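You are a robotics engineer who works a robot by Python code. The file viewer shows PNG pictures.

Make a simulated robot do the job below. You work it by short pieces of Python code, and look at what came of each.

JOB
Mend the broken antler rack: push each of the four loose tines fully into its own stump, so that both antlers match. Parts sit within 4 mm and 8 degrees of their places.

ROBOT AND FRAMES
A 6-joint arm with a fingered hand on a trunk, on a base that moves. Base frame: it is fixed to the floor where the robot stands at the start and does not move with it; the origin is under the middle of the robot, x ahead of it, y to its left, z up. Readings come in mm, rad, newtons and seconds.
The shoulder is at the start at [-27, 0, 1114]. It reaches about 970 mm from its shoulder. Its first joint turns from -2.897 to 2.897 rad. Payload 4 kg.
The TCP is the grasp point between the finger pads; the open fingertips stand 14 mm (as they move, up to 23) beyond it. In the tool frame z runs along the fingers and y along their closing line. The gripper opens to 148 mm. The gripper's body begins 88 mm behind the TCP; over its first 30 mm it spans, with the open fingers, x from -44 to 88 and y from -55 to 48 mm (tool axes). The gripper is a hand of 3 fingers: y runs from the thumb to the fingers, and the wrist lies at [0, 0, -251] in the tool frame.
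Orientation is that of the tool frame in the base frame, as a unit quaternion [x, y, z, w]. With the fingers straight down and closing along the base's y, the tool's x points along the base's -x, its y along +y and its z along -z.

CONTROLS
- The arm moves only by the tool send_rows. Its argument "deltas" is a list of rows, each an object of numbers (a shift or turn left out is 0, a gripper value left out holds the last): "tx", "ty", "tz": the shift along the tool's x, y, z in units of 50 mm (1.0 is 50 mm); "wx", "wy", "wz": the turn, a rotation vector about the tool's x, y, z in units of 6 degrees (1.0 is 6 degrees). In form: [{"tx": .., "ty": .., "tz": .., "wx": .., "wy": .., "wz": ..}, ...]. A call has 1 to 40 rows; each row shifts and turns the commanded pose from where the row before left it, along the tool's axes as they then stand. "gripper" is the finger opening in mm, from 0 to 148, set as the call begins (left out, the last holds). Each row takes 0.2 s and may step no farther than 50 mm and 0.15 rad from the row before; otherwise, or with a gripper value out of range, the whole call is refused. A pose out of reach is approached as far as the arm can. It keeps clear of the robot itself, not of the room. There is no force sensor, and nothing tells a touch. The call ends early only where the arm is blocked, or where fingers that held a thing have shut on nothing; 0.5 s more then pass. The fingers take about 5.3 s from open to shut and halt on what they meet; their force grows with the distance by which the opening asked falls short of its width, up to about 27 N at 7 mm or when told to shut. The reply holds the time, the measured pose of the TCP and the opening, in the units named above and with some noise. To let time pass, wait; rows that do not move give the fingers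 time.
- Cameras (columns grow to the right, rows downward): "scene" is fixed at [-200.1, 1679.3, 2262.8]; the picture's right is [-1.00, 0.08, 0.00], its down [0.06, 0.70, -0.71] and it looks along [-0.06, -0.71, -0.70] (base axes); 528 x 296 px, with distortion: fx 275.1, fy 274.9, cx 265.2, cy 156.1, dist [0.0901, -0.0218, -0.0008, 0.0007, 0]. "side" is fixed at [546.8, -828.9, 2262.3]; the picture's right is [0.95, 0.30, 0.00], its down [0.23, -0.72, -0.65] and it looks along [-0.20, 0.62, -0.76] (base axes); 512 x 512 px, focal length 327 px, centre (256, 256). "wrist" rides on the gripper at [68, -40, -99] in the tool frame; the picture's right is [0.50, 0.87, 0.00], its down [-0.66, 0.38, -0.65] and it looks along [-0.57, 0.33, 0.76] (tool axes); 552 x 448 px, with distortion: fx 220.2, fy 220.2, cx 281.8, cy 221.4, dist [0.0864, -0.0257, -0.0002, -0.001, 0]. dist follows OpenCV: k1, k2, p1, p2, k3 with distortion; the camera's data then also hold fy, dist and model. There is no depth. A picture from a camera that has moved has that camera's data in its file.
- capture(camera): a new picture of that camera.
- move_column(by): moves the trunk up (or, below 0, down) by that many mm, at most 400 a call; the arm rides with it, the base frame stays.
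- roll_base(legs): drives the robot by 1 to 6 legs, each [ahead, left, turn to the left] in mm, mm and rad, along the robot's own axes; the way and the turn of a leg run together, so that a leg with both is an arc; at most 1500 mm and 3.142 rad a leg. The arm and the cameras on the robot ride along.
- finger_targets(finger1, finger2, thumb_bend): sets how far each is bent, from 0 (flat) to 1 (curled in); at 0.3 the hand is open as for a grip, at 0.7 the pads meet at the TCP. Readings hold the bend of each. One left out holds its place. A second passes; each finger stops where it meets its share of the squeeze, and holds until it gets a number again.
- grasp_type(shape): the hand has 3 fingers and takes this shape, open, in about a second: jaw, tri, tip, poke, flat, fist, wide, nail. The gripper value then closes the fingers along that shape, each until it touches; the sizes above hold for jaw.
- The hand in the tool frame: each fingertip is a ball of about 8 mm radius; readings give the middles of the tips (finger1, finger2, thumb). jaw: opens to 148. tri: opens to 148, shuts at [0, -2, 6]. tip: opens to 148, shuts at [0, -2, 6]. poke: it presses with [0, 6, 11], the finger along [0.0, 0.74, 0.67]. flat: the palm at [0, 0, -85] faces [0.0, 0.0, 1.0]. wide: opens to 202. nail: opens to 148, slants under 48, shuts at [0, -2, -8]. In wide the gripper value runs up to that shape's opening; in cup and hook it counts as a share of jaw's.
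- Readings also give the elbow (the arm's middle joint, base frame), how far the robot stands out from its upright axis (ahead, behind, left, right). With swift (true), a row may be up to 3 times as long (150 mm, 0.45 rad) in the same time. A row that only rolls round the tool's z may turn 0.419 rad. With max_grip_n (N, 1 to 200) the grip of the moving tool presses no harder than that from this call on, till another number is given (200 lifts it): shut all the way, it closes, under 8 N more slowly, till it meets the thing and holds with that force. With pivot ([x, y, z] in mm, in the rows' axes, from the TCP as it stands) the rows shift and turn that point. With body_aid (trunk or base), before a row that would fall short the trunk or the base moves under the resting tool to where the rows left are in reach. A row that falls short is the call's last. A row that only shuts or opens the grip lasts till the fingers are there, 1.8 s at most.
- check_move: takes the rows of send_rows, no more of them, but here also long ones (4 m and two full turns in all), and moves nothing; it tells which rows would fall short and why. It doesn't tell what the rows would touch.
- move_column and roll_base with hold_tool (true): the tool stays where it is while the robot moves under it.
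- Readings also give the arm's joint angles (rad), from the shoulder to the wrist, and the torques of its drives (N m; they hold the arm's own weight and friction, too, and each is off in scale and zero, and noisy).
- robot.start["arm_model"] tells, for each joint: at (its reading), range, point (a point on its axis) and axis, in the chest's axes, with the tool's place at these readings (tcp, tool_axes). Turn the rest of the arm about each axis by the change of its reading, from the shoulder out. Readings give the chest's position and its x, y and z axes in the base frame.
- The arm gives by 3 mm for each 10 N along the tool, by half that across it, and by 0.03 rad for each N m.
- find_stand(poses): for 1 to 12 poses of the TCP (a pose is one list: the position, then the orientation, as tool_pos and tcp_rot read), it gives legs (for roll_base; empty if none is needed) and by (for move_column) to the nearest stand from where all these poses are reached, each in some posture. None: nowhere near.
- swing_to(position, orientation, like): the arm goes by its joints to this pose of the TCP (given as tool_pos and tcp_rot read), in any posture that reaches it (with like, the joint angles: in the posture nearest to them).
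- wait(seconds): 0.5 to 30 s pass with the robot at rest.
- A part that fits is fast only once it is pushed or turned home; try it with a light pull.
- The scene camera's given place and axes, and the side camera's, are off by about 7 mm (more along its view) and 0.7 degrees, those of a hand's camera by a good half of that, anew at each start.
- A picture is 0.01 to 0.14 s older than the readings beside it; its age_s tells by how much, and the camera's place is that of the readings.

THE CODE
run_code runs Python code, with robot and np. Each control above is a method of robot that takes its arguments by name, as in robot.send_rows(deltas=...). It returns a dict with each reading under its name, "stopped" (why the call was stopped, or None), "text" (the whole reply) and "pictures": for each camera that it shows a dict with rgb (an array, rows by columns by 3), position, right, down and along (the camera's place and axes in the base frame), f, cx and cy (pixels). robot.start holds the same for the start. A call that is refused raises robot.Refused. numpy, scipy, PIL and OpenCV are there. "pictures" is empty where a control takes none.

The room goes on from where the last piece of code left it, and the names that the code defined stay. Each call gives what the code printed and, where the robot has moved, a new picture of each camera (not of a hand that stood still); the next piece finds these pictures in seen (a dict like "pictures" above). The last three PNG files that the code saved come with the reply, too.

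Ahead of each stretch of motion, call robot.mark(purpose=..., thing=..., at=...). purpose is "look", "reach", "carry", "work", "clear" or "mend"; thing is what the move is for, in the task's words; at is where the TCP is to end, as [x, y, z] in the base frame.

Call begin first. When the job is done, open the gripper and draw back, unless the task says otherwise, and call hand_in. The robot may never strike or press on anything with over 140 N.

Request:
begin()

```text
The code runs in /workdir/runs/start0.
time_s: 0.0
tool_pos: [251.4, -237.8, 1311.9]
tcp_rot: [0.0, 1.0, 0.001, 0.001]
opening: 148.0
shape: jaw
bend: [0.3, 0.3, 0.3]
fingertips: [[70.6, 41.8, 5.7], [-71.0, 41.2, 6.2], [0.5, -81.8, 5.2]]
joint angles: [0.843, -0.136, 0.0, 1.503, 0.108, 1.677, -2.398]
joint torques: [0.98, -8.77, -0.04, -6.71, -0.09, -0.28, 0.01]
elbow: [18.2, 10.1, 1488.5]
trunk travel left (down, up): [-265.0, 52.0]
robot x, y, heading: [-0.6, -2.2, 0.002]
stands out: [334.0, 285.0, 360.0, 328.0]
chest position: [-56.5, 0.6, 1119.1]
chest axes: [[0.9898, 0.0, -0.1422], [0.0, 1.0, 0.0], [0.1422, 0.0, 0.9898]]
at 0 s; pictures: scene, wrist, side
```

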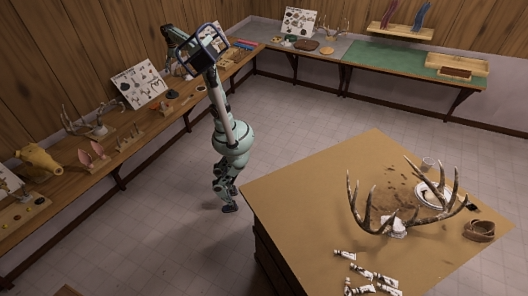

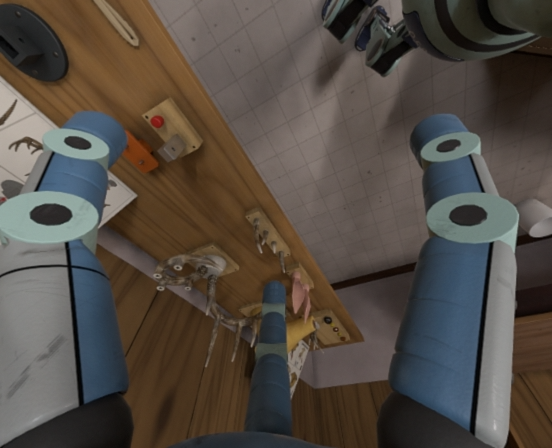

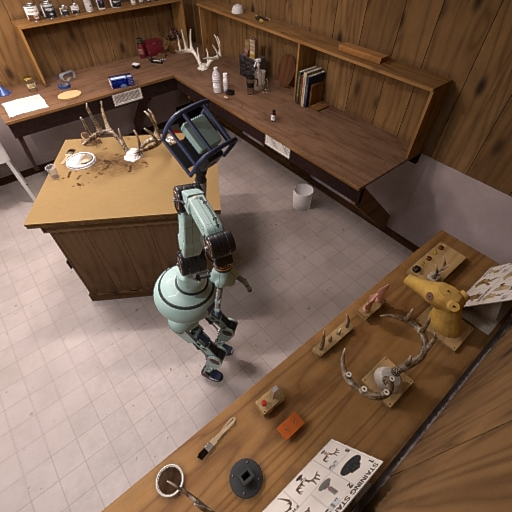

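```python
from PIL import Image
import cv2, json
print(robot.start.keys())
for k,v in robot.start.items():
    if k not in ('pictures','text'): print(k, v)
P=robot.start['pictures']
for k,v in P.items():
    print(k,{a:b for a,b in v.items() if a!='rgb'})
def crop(pic,box,s,name):
    im=Image.fromarray(np.asarray(pic['rgb']).astype(np.uint8)).crop(box)
    im=im.resize((im.width*s,im.height*s),Image.BICUBIC); im.save(name)
crop(P['side'],(290,260,470,430),6,'a.png')
crop(P['scene'],(30,70,190,190),6,'b.png')
crop(P['wrist'],(130,180,350,400),5,'c.png')
```

```text
dict_keys(['stopped', 'text', 'time_s', 'tool_pos', 'tcp_rot', 'opening', 'shape', 'bend', 'fingertips', 'joint angles', 'joint torques', 'elbow', 'trunk travel left (down, up)', 'robot x, y, heading', 'stands out', 'chest position', 'chest axes', 'pictures', 'arm_model'])
stopped None
time_s 0.0
tool_pos [251.4, -237.8, 1311.9]
tcp_rot [0.0, 1.0, 0.001, 0.001]
opening 148.0
shape jaw
bend [0.3, 0.3, 0.3]
fingertips [[70.6, 41.8, 5.7], [-71.0, 41.2, 6.2], [0.5, -81.8, 5.2]]
joint angles [0.843, -0.136, 0.0, 1.503, 0.108, 1.677, -2.398]
joint torques [0.98, -8.77, -0.04, -6.71, -0.09, -0.28, 0.01]
elbow [18.2, 10.1, 1488.5]
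trunk travel left (down, up) [-265.0, 52.0]
robot x, y, heading [-0.6, -2.2, 0.002]
stands out [334.0, 285.0, 360.0, 328.0]
chest position [-56.5, 0.6, 1119.1]
chest axes [[0.9898, 0.0, -0.1422], [0.0, 1.0, 0.0], [0.1422, 0.0, 0.9898]]
arm_model {'at': [0.84299, -0.13561, 0.0, 1.5029, 0.10751, 1.67761, -2.39738], 'range': [[-2.86234, 2.86234], [-1.46608, 2.05949], [0.0, 0.0], [0.03491, 2.56563], [-2.86234, 2.86234], [-2.00713, 2.00713], [-3.00197, 3.00197]], 'point': [[30.0, 0.0, -167.5], [30.0, 0.0, 0.0], [19.9, 11.3, 111.3], [21.4, 9.7, 376.1], [88.3, -65.5, 435.7], [241.5, -237.3, 483.2], [251.5, -237.3, 413.9]], 'axis': [[0.0, 0.0, -1.0], [0.7466, 0.6653, 0.0], [0.0, 0.0, 0.0], [0.7466, 0.6653, 0.0], [0.6516, -0.7312, 0.202], [0.7278, 0.6776, 0.1051], [0.143, -0.0001, -0.9897]], 'slides': [False, False, False, False, False, False, False], 'tcp': [277.3, -237.3, 235.1], 'tool_axes': [[-0.9897, -0.0004, -0.143], [-0.0004, 1.0, -0.0002], [0.143, -0.0001, -0.9897]]}
scene {'position': array([-200.1, 1679.3, 2262.8]), 'right': array([-0.9964,  0.0847,  0.    ]), 'down': array([ 0.0594,  0.6991, -0.7126]), 'along': array([-0.0603, -0.71  , -0.7016]), 'f': 275.1, 'cx': 265.2, 'cy': 156.1, 'fy': 274.9, 'dist': array([ 0.0901, -0.0218, -0.0008,  0.0007,  0.    ]), 'model': 'radial', 'age_s': 0.03}
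wrist {'position': array([ 182.5, -274. , 1412. ]), 'right': array([-0.4997,  0.8662, -0.0011]), 'down': array([0.6552, 0.3789, 0.6536]), 'along': array([ 0.5666,  0.3259, -0.7569]), 'f': 220.2, 'cx': 281.8, 'cy': 221.4, 'fy': 220.2, 'dist': array([ 0.0864, -0.0257, -0.0002, -0.001 ,  0.    ]), 'model': 'radial', 'age_s': 0.027}
side {'position': array([ 546.8, -828.9, 2262.3]), 'right': array([0.9525, 0.3045, 0.    ]), 'down': array([ 0.2302, -0.7201, -0.6546]), 'along': array([-0.1993,  0.6235, -0.756 ]), 'f': 327.4, 'cx': 256.0, 'cy': 256.0, 'age_s': 0.043}
at 0 s; pictures: a.png, b.png, c.png
```

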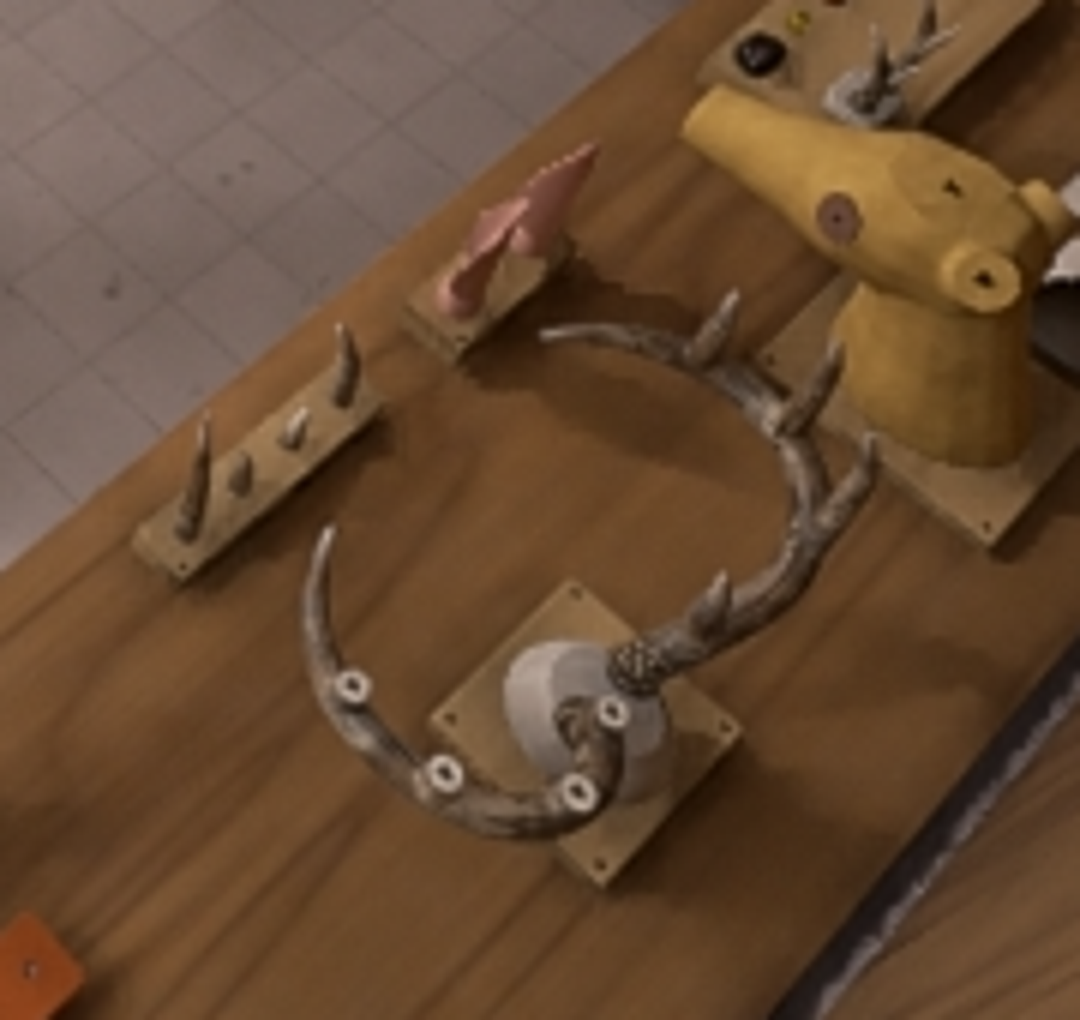

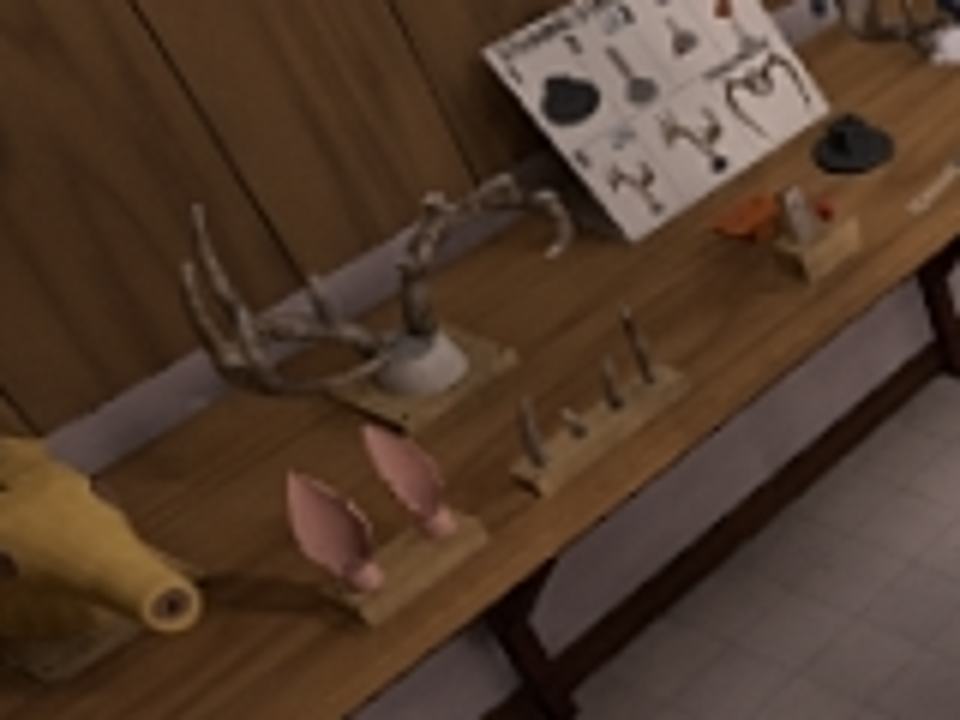

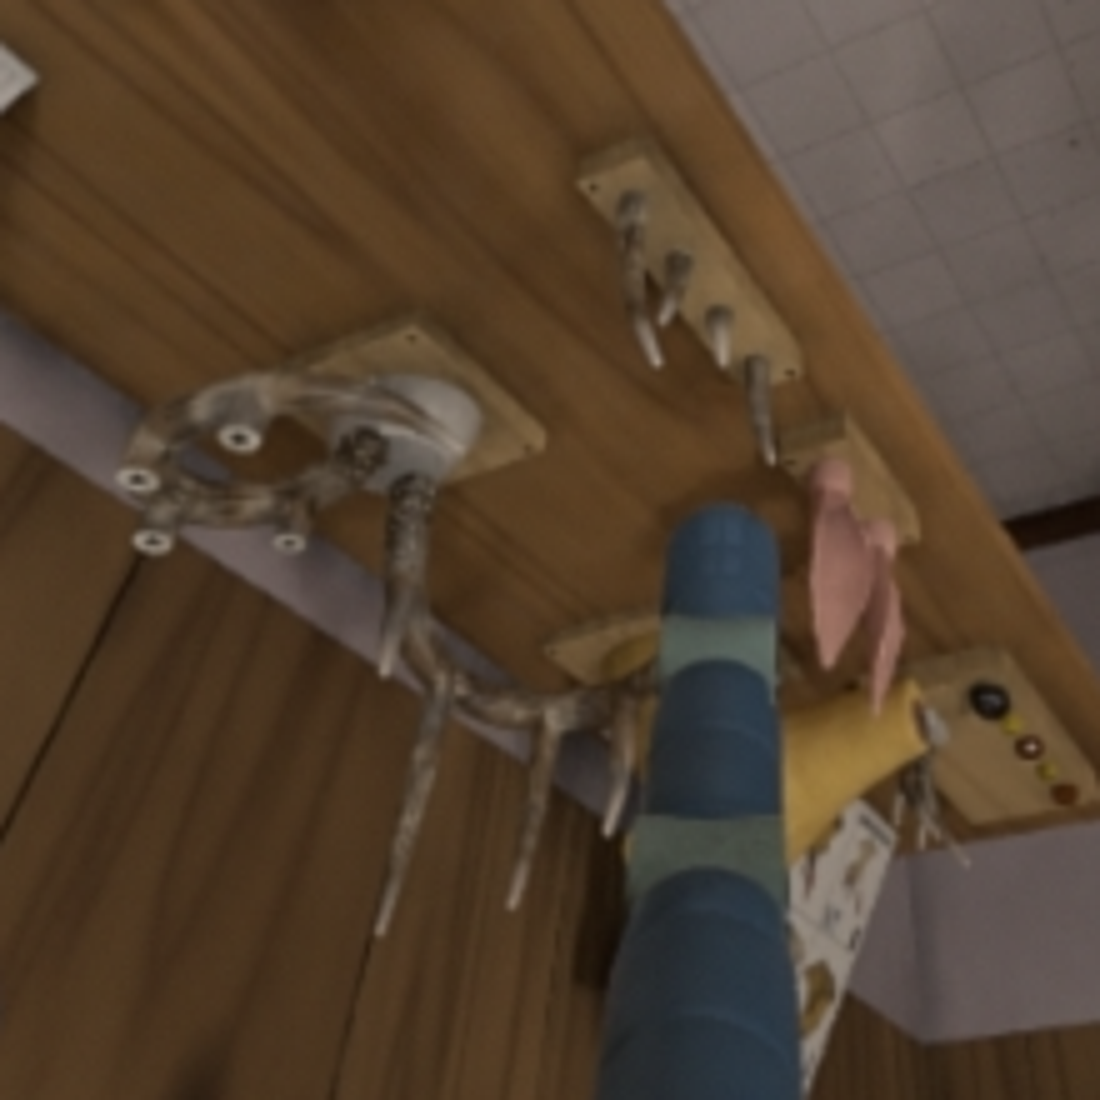

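```python
from scipy.spatial.transform import Rotation as Rot
import pickle, time
def avgcap(cam,n=8):
    ps=[robot.capture(camera=cam) for i in range(n)]
    pics=[p['pictures'][cam] for p in ps]
    out=dict(pics[-1])
    out['rgb']=np.mean([np.asarray(p['rgb']).astype(float) for p in pics],0)
    for k in ('position','right','down','along'):
        out[k]=np.mean([p[k] for p in pics],0)
    if 'tool_pos' in ps[-1]:
        out['tool_pos']=np.mean([p['tool_pos'] for p in ps],0)
        out['tcp_rot']=Rot.from_quat([p['tcp_rot'] for p in ps]).mean().as_quat()
    return out,ps[-1]
t=time.time()
S0,r=avgcap('side',12); print(r['text'], r.keys())
C0,r=avgcap('scene',12)
W0,r=avgcap('wrist',12); print(r['text'],time.time()-t)
def crop(pic,box,s,name,gain=1.0,gamma=1.0,grid=0,pts=None):
    a=np.asarray(pic['rgb']).astype(np.float32)[box[1]:box[3],box[0]:box[2]]
    a=cv2.resize(a,None,fx=s,fy=s,interpolation=cv2.INTER_CUBIC)
    a=np.clip(255*(np.clip(a*gain,0,255)/255)**gamma,0,255).astype(np.uint8).copy()
    if grid:
        for x in range((box[0]//grid+1)*grid,box[2],grid):
            X=int((x-box[0]+.5)*s); cv2.line(a,(X,0),(X,10),(0,255,255),1); cv2.putText(a,str(x),(X-12,22),0,0.4,(0,255,255),1)
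            for y in range((box[1]//grid+1)*grid,box[3],grid):
                Y=int((y-box[1]+.5)*s); cv2.circle(a,(X,Y),1,(0,255,255),-1)
        for y in range((box[1]//grid+1)*grid,box[3],grid):
            Y=int((y-box[1]+.5)*s); cv2.line(a,(0,Y),(10,Y),(0,255,255),1); cv2.putText(a,str(y),(12,Y+4),0,0.4,(0,255,255),1)
    if pts is not None:
        for p in pts:
            cv2.drawMarker(a,(int((p[0]-box[0]+.5)*s),int((p[1]-box[1]+.5)*s)),(255,0,0),cv2.MARKER_CROSS,8,1)
    Image.fromarray(a).save(name)
crop(S0,(300,295,445,415),8,'a.png',gain=1.3,grid=10)
crop(C0,(50,90,160,165),10,'b.png',gain=1.6,grid=10)
crop(W0,(145,195,315,375),6,'c.png',gain=1.5,grid=10)
```

```text
taken dict_keys(['stopped', 'text', 'taken', 'pictures'])
taken 10.20190978050232
at 0 s; pictures: a.png, b.png, c.png
```

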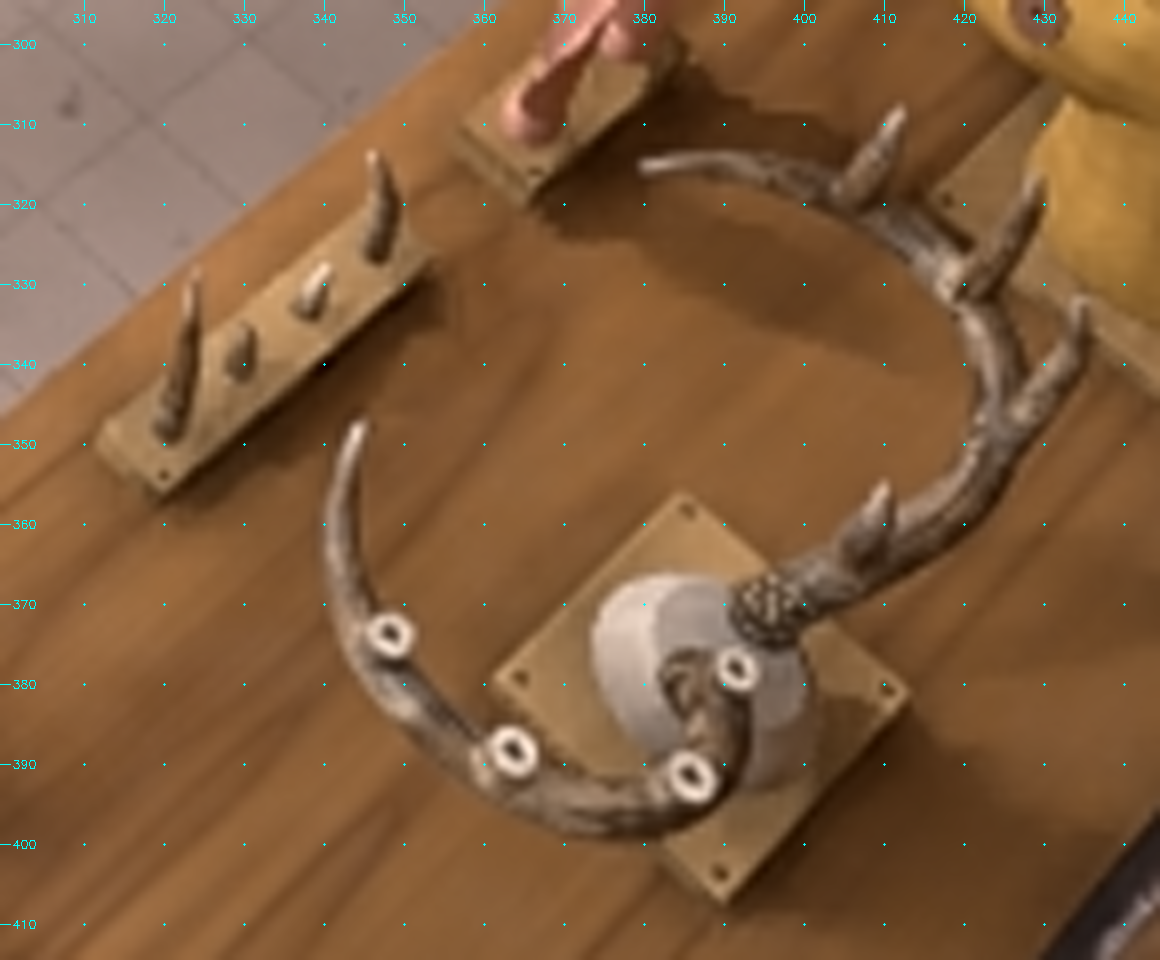

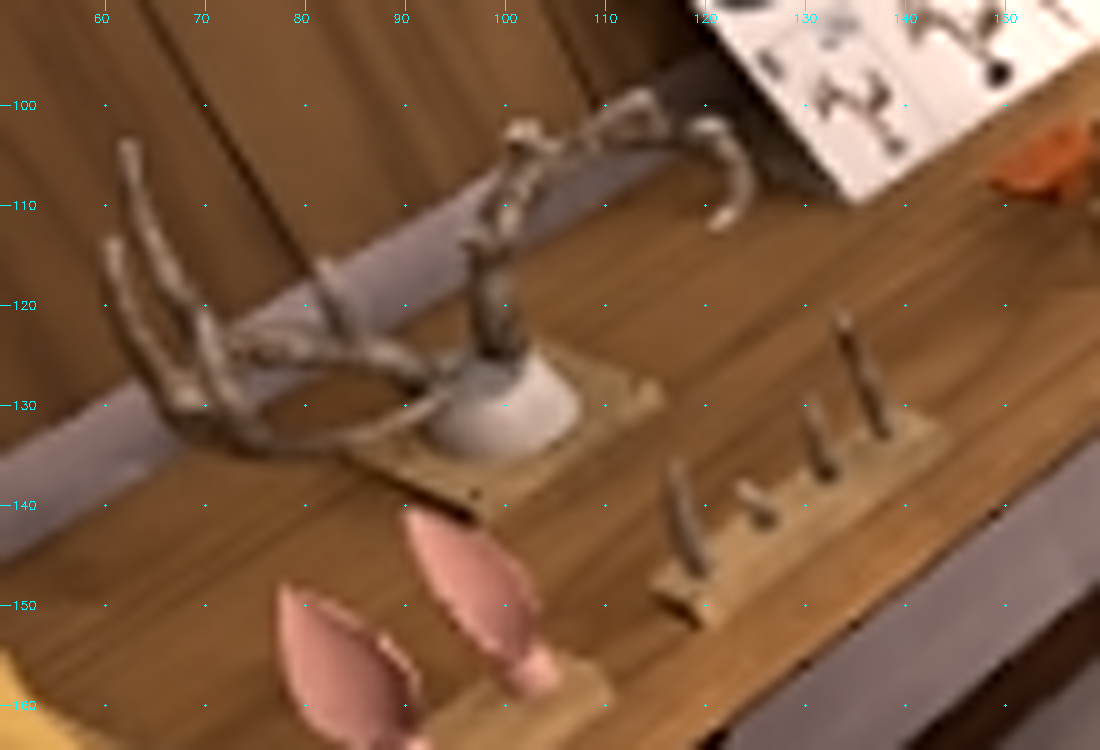

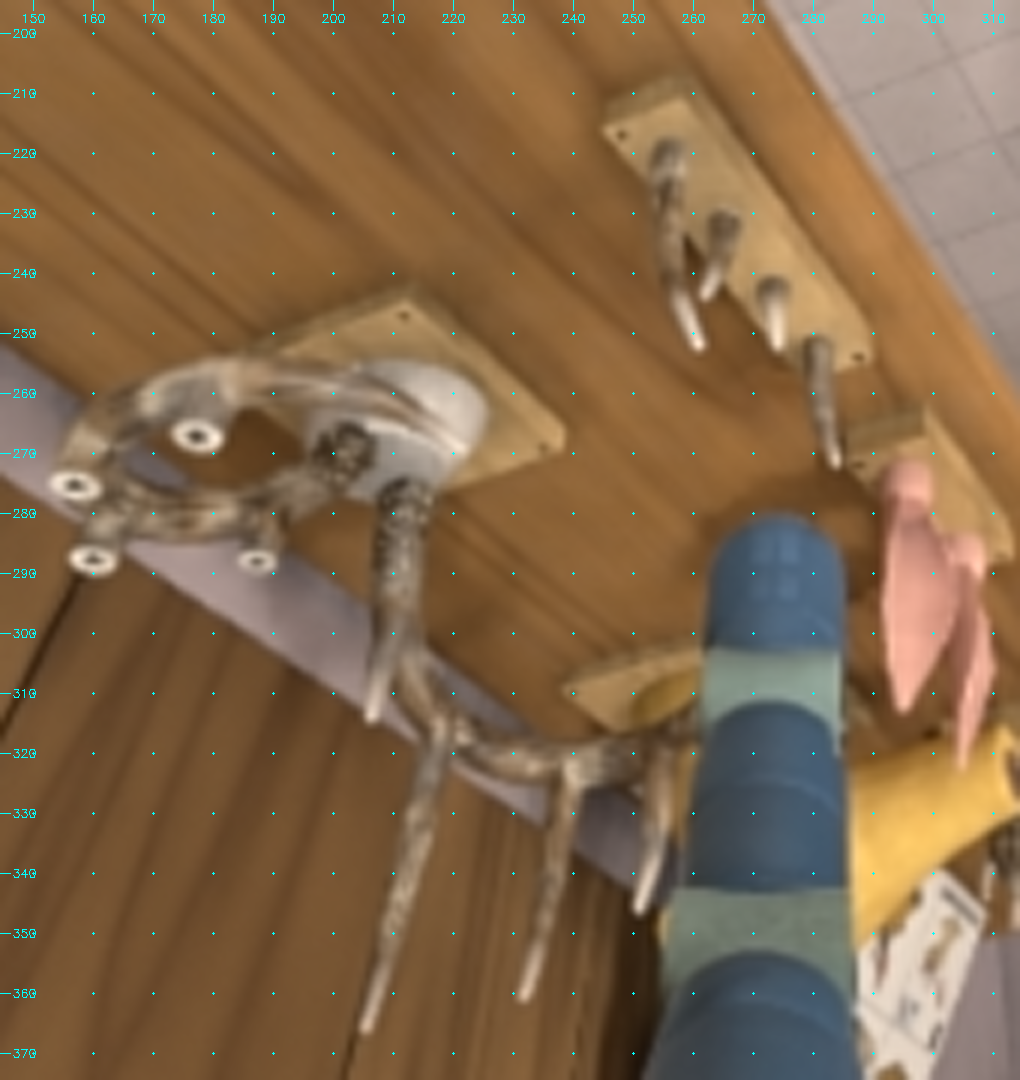

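```python
np.set_printoptions(precision=2,suppress=True,linewidth=160)
from scipy.optimize import least_squares
def camR(p):
    M=np.array([p['right'],p['down'],p['along']]).T
    u,s,vt=np.linalg.svd(M); return u@vt
def Kd(p):
    return np.array([[p['f'],0,p['cx']],[0,p.get('fy',p['f']),p['cy']],[0,0,1.]]), np.array(p.get('dist',np.zeros(5)),float)
def ray(p,uv):
    K,d=Kd(p)
    n=cv2.undistortPointsIter(np.array([[uv]],float),K,d,None,None,(3,50,1e-9))[0,0]
    v=camR(p)@np.array([n[0],n[1],1]); return np.array(p['position'],float),v/np.linalg.norm(v)
def proj(p,X):
    K,d=Kd(p); X=np.atleast_2d(np.array(X,float))
    Y=(X-p['position'])@camR(p)
    x=Y[:,0]/Y[:,2];y=Y[:,1]/Y[:,2];r2=x*x+y*y
    k=1+d[0]*r2+d[1]*r2*r2
    xd=x*k+2*d[2]*x*y+d[3]*(r2+2*x*x); yd=y*k+d[2]*(r2+2*y*y)+2*d[3]*x*y
    return np.c_[K[0,0]*xd+K[0,2],K[1,1]*yd+K[1,2]]
def tri(obs):
    A=np.zeros((3,3));b=np.zeros(3)
    for p,uv in obs:
        o,v=ray(p,uv);M=np.eye(3)-np.outer(v,v);A+=M;b+=M@o
    X=np.linalg.solve(A,b)
    X=least_squares(lambda X:np.concatenate([proj(p,X)[0]-uv for p,uv in obs]),X).x
    return X,np.array([proj(p,X)[0]-uv for p,uv in obs])
def onz(p,uv,z):
    o,v=ray(p,uv);return o+v*(z-o[2])/v[2]
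OBS={
'S0':dict(s1=(391.5,378.1),s2=(385.9,391.6),s3=(363.7,388.3),s4=(348.3,373.9),At=(323.7,329),Bt=(330.3,334.8),Ct=(340,327.8),Dt=(346.2,313.7),Ab=(320.7,348),Bb=(329.5,340.5),Cb=(338,333),Db=(346.7,325.7),p1=(364.6,379.2),p2=(385.4,358.3),p3=(410.4,380.7),p4=(389.6,403.6),h1=(320,353.8),t1=(410,355.3),t2=(434.3,332),t3=(429,316.5),t4=(412,308),e2=(379.9,315.2),e1=(344.5,347.6)),
'W0':dict(s1=(187.3,288.0),s2=(160.0,287.7),s3=(157.0,275.2),s4=(177.3,267.2),At=(261,252.3),Bt=(262,244.1),Ct=(274.2,252.3),Dt=(283.8,271.8),Ab=(255.8,220),Bb=(265,232),Cb=(273.2,243),Db=(280.8,252.5),p1=(211.8,247.0),p2=(235.0,269.0),h1=(248.2,217.0),h2=(287.5,254),t1=(206.3,314.1),t2=(205.5,365.8),t3=(231.8,360.6),t4=(251,346.3),e1=(221.8,269.5)),
'C0':dict(s1=(96.7,113),s2=(102,102.3),s3=(113.3,99.2),s4=(120.3,101.9),At=(133.8,121.2),Bt=(130.6,129),Ct=(124,138),Dt=(117.2,135.8),p2=(97,139),t1=(82,115.7),t2=(62.3,104),t3=(60.8,113.5),t4=(70,120.5))}
PIC=dict(S0=S0,W0=W0,C0=C0)
X0={}
for k in OBS['S0']:
    o=[(PIC[c],OBS[c][k]) for c in OBS if k in OBS[c]]
    if len(o)>1:
        X,e=tri(o);X0[k]=X;print(k,X,e.ravel(), tri(o[:2])[0])
```

```text
s1 [ 913.04 -214.26  986.11] [ 2.13  0.4   1.34 -0.27  3.11 -2.29] [ 902.89 -218.82  994.05]
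s2 [ 882.59 -291.15 1025.87] [ 1.7   0.31  0.88 -0.03  3.1  -1.76] [ 875.62 -293.36 1030.24]
s3 [ 800.65 -310.04 1039.1 ] [ 1.59  0.42  0.77  0.05  3.1  -1.79] [ 794.32 -311.61 1043.19]
s4 [ 741.22 -272.14 1037.49] [ 1.78  0.29  0.67 -0.14  2.93 -1.85] [ 734.43 -274.05 1042.54]
At [625.13 -85.01 990.29] [ 2.23  0.15  0.87 -0.85  1.43 -2.27] [ 615.57  -92.19 1002.98]
Bt [661.26 -68.34 923.47] [ 1.9   0.63  0.93 -0.18  2.08 -1.41] [651.62 -75.37 935.68]
Ct [702.37  -1.32 895.54] [ 2.29  0.34  1.04 -0.6   1.86 -1.61] [690.38 -11.81 911.65]
Dt [713.75  43.93 954.44] [ 2.54  0.38  1.06 -0.49  2.26 -1.52] [700.63  32.13 969.29]
Ab [ 626.14 -115.78  868.87] [-0.05  0.08  0.04  0.05] [ 626.14 -115.78  868.87]
Bb [658.29 -66.25 869.33] [ 0.05 -0.1  -0.06 -0.07] [658.29 -66.25 869.33]
Cb [689.67 -17.5  871.47] [ 0.05 -0.12 -0.07 -0.07] [689.67 -17.5  871.47]
Db [723.49  33.53 868.42] [-0.05  0.16  0.09  0.09] [723.49  33.53 868.42]
p1 [ 830.96 -194.93  859.63] [-0.09  0.14  0.09  0.11] [ 830.96 -194.93  859.63]
p2 [923.84 -63.18 846.06] [ 2.25  0.49  1.48 -0.25  2.59 -1.5 ] [910.14 -72.37 860.25]
h1 [ 628.58 -142.03  866.44] [ 0.05 -0.08 -0.04 -0.05] [ 628.58 -142.03  866.44]
t1 [ 966.7  -119.52 1028.99] [ 2.21  0.4   1.5  -0.3   2.86 -2.07] [ 955.49 -125.85 1036.91]
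t2 [1008.49  -71.16 1162.66] [ 2.86 -0.23  1.35 -0.6   3.66 -2.21] [ 996.3   -78.28 1168.17]
t3 [1001.18    9.72 1138.87] [ 2.79 -0.19  1.36 -0.64  3.1  -1.86] [ 988.12    0.78 1145.6 ]
t4 [ 947.67   51.56 1106.86] [ 2.49  0.33  1.42 -0.33  2.63 -1.47] [ 935.24   42.33 1114.16]
e1 [ 708.02 -165.56 1028.26] [ 0.06 -0.13 -0.07 -0.08] [ 708.02 -165.56 1028.26]
at 0 s; pictures: none, as the robot has not moved
```

```python
crop(S0,(130,90,290,400),4,'a.png',gain=1.2,grid=20)
crop(C0,(140,10,280,225),5,'b.png',gain=1.5,grid=20)
crop(S0,(340,365,400,400),18,'c.png',gain=1.0,grid=5)
for uv in [(300,346),(358,297),(105,511),(440,232)]:
    X=onz(S0,uv,845);print(X,X[0]*.84-X[1]*.543)
q=[0,1,0,0]
poses=[[626,-116,930]+q,[723,33,900]+q,[903,-219,1010]+q,[876,-293,1160]+q,[794,-311,1160]+q,[734,-274,1080]+q]
print(robot.find_stand(poses=poses)['text'])
print(tri([(S0,(200,135)),(C0,(203,50))]))
print(tri([(S0,(185,293)),(C0,(233,140))]))
print(tri([(S0,(212,376)),(C0,(233,192))]))
```

```text
[ 534.65 -122.51  845.  ] 515.631445471014
[760.36 233.59 845.  ] 511.8641828438952
[  32.51 -916.    845.  ] 524.6937655056521
[1185.64  867.47  845.  ] 524.9015012957552
legs: [[375.0, -150.0, 0.0]]
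by: 0.0
(array([  -1.65,  205.55, 1627.04]), array([[ 0.99,  0.25],
       [ 1.29, -0.72]]))
(array([-104.44,    0.61,  817.77]), array([[ 1.77,  0.34],
       [ 2.47, -1.19]]))
(array([  -9.21, -106.56,    1.76]), array([[-0.66, -0.07],
       [-0.91,  0.35]]))
at 0 s; pictures: scene, wrist, side, a.png, b.png, c.png
```

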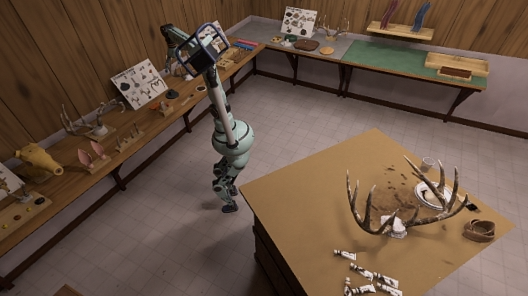

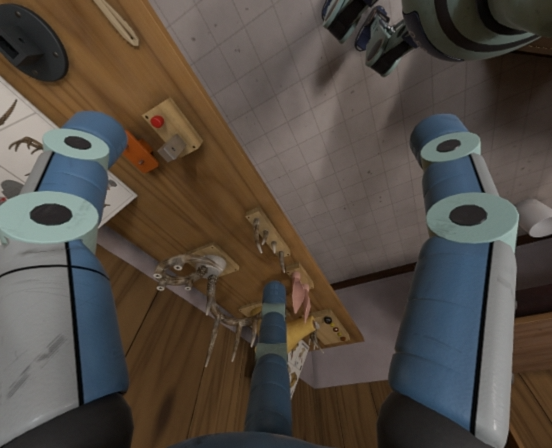

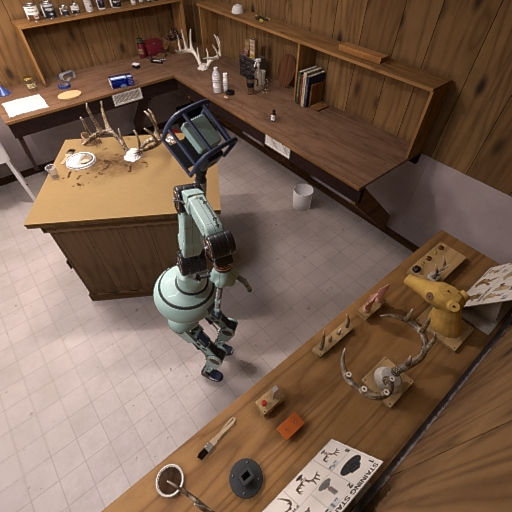

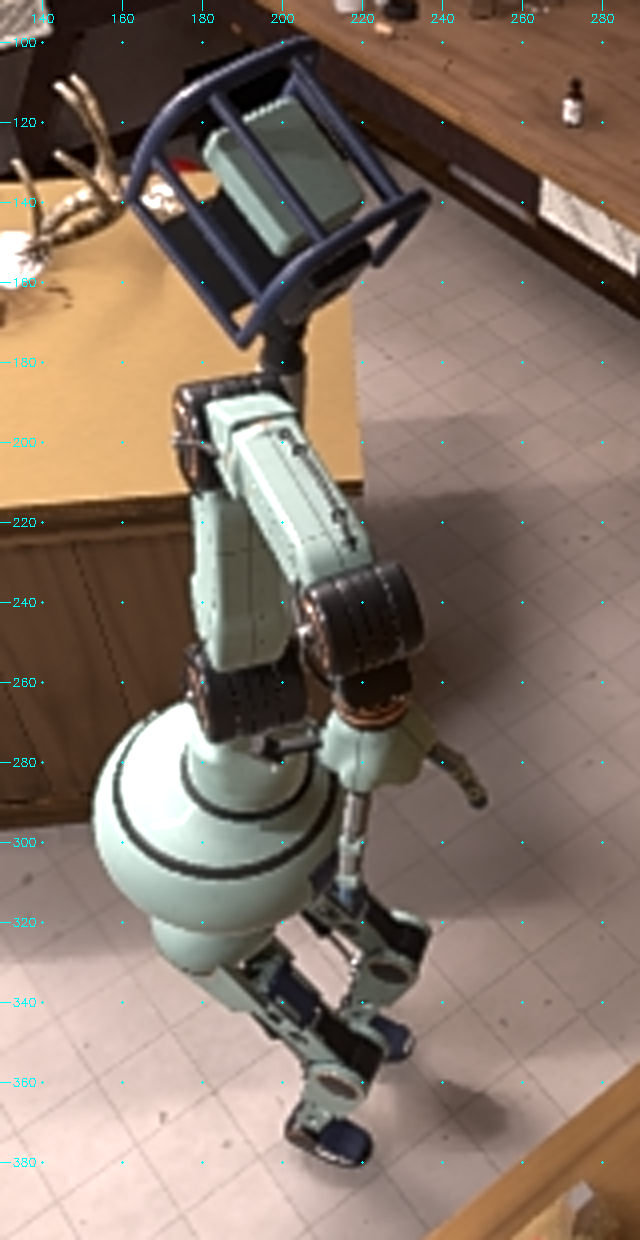

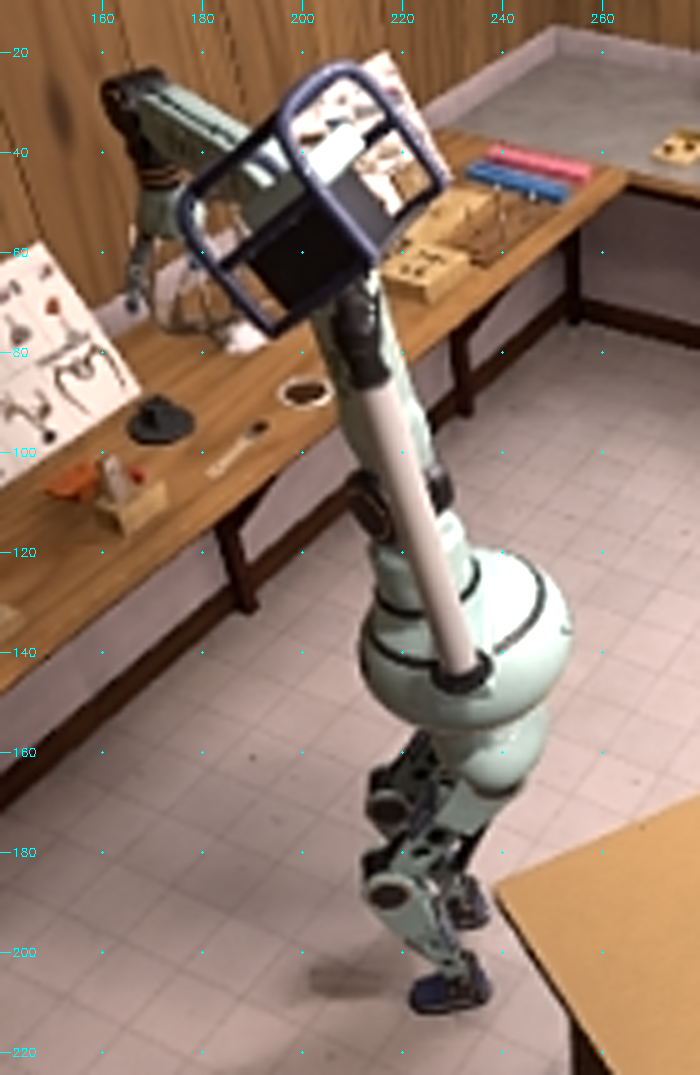

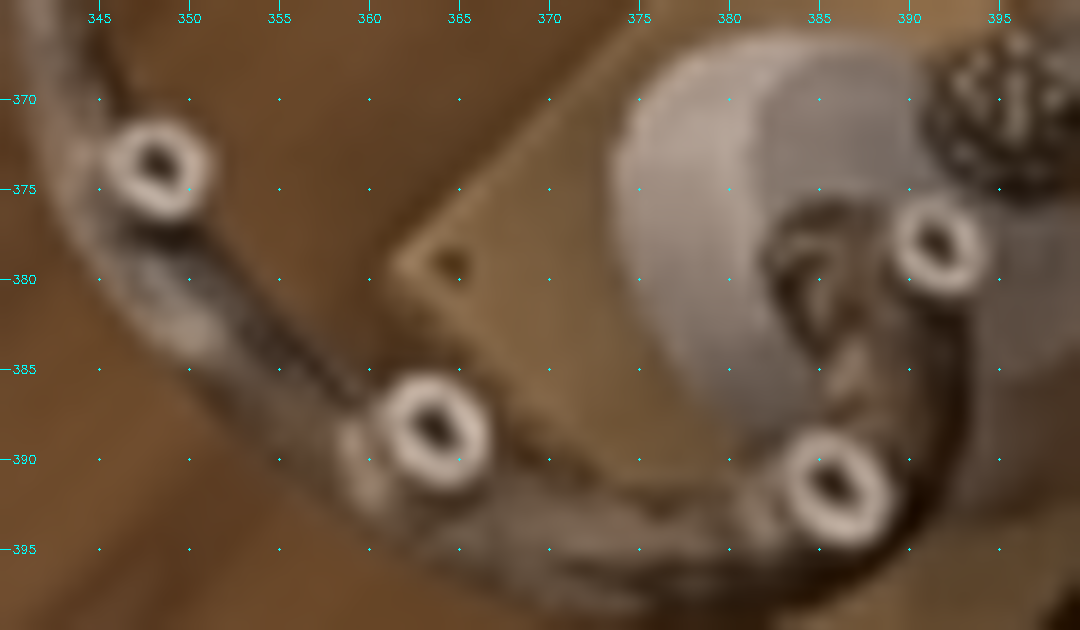

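```python
robot.mark(purpose="reach",thing="loose tines",at=[661,-238,1312])
r=robot.roll_base(legs=[[410,0,0]])
print(r['text'])
R1=r
W1,_=avgcap('wrist',12)
print({a:b for a,b in W1.items() if a!='rgb'})
crop(W1,(0,0,552,448),2,'a.png',gain=1.5,grid=50)
```

```text
time_s: 2.9
tool_pos: [654.2, -240.0, 1311.4]
tcp_rot: [0.002, 1.0, 0.001, -0.001]
opening: 148.0
shape: jaw
bend: [0.3, 0.3, 0.3]
fingertips: [[70.6, 41.8, 5.7], [-71.0, 41.2, 6.2], [0.5, -81.8, 5.2]]
joint angles: [0.843, -0.136, 0.0, 1.503, 0.108, 1.677, -2.398]
joint torques: [0.89, -8.56, -0.09, -6.96, -0.11, -0.24, -0.01]
elbow: [420.6, 10.0, 1485.1]
trunk travel left (down, up): [-265.0, 52.0]
robot x, y, heading: [404.5, 1.5, -0.005]
stands out: [334.0, 284.0, 360.0, 328.0]
chest position: [346.3, 0.0, 1118.1]
chest axes: [[0.9898, -0.0054, -0.1425], [0.0054, 1.0, 0.0], [0.1425, -0.0008, 0.9898]]
{'position': array([ 584.9, -278.9, 1410.9]), 'right': array([-0.49,  0.87,  0.  ]), 'down': array([0.66, 0.37, 0.65]), 'along': array([ 0.57,  0.32, -0.76]), 'f': 220.2, 'cx': 281.8, 'cy': 221.4, 'fy': 220.2, 'dist': array([ 0.09, -0.03, -0.  , -0.  ,  0.  ]), 'model': 'radial', 'age_s': 0.028}
at 3 s; pictures: scene, wrist, side, a.png
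```

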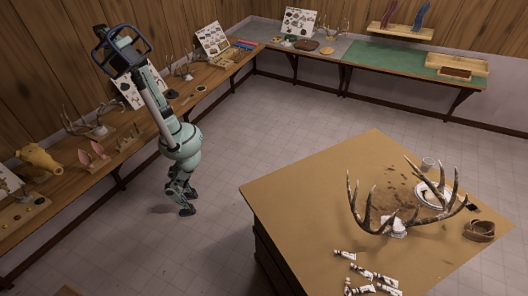

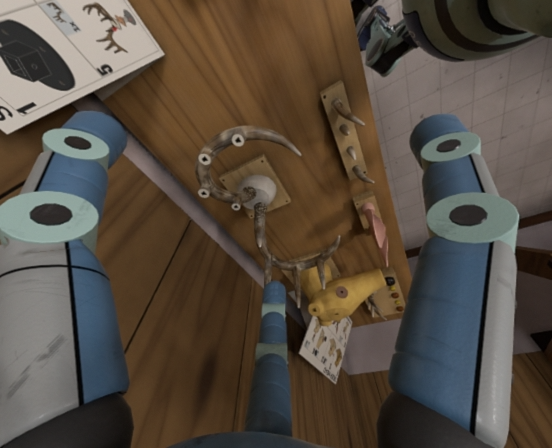

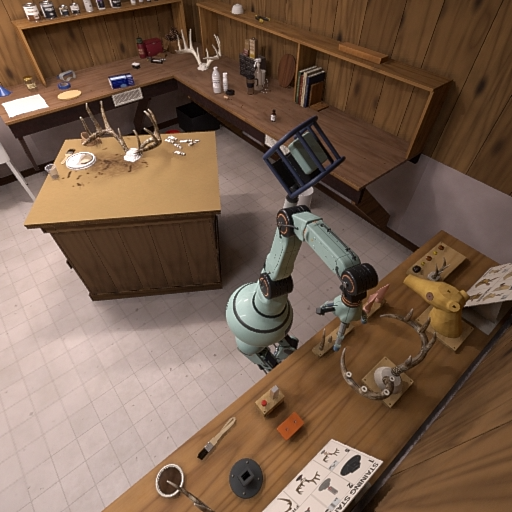

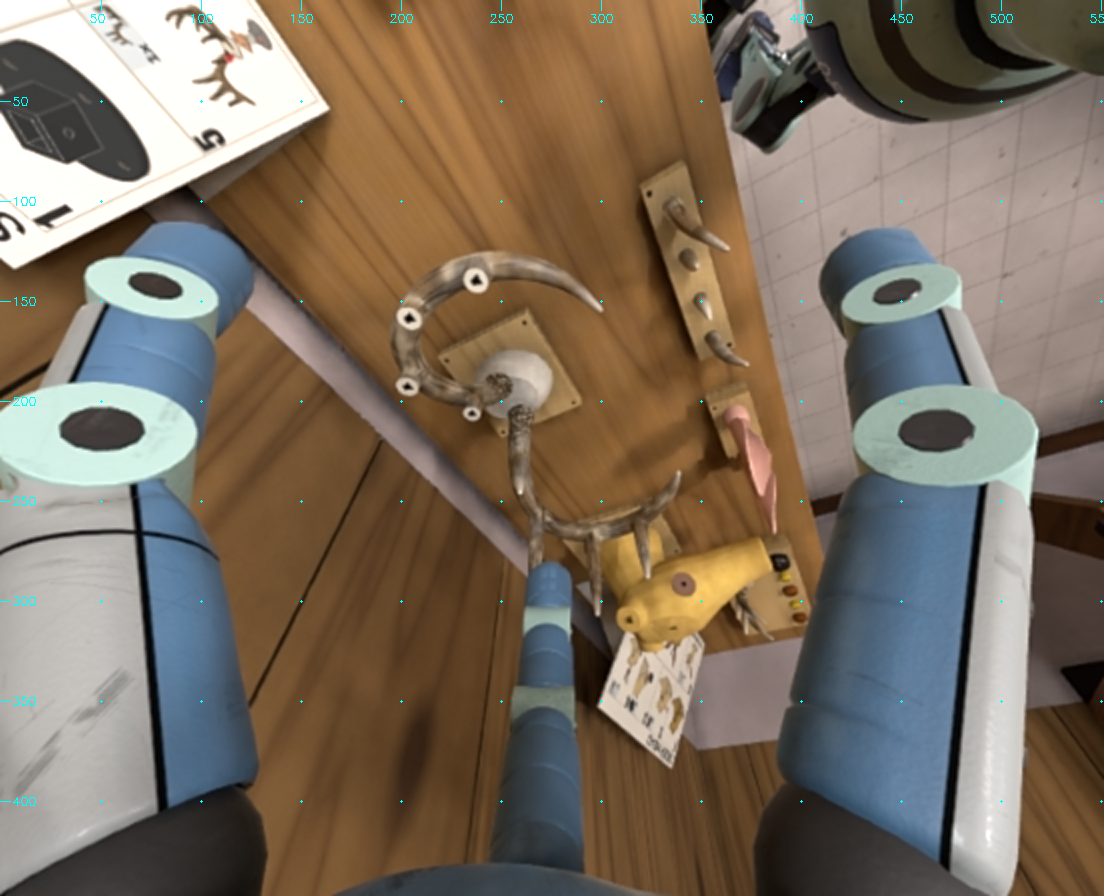

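```python
W1,_=avgcap('wrist',24)
crop(W1,(190,120,305,225),10,'a.png',gain=1.4,grid=10)
crop(W1,(310,75,380,190),10,'b.png',gain=1.6,grid=10)
crop(W1,(245,200,350,315),9,'c.png',gain=1.6,grid=10)
```

```text
at 3 s; pictures: a.png, b.png, c.png
```

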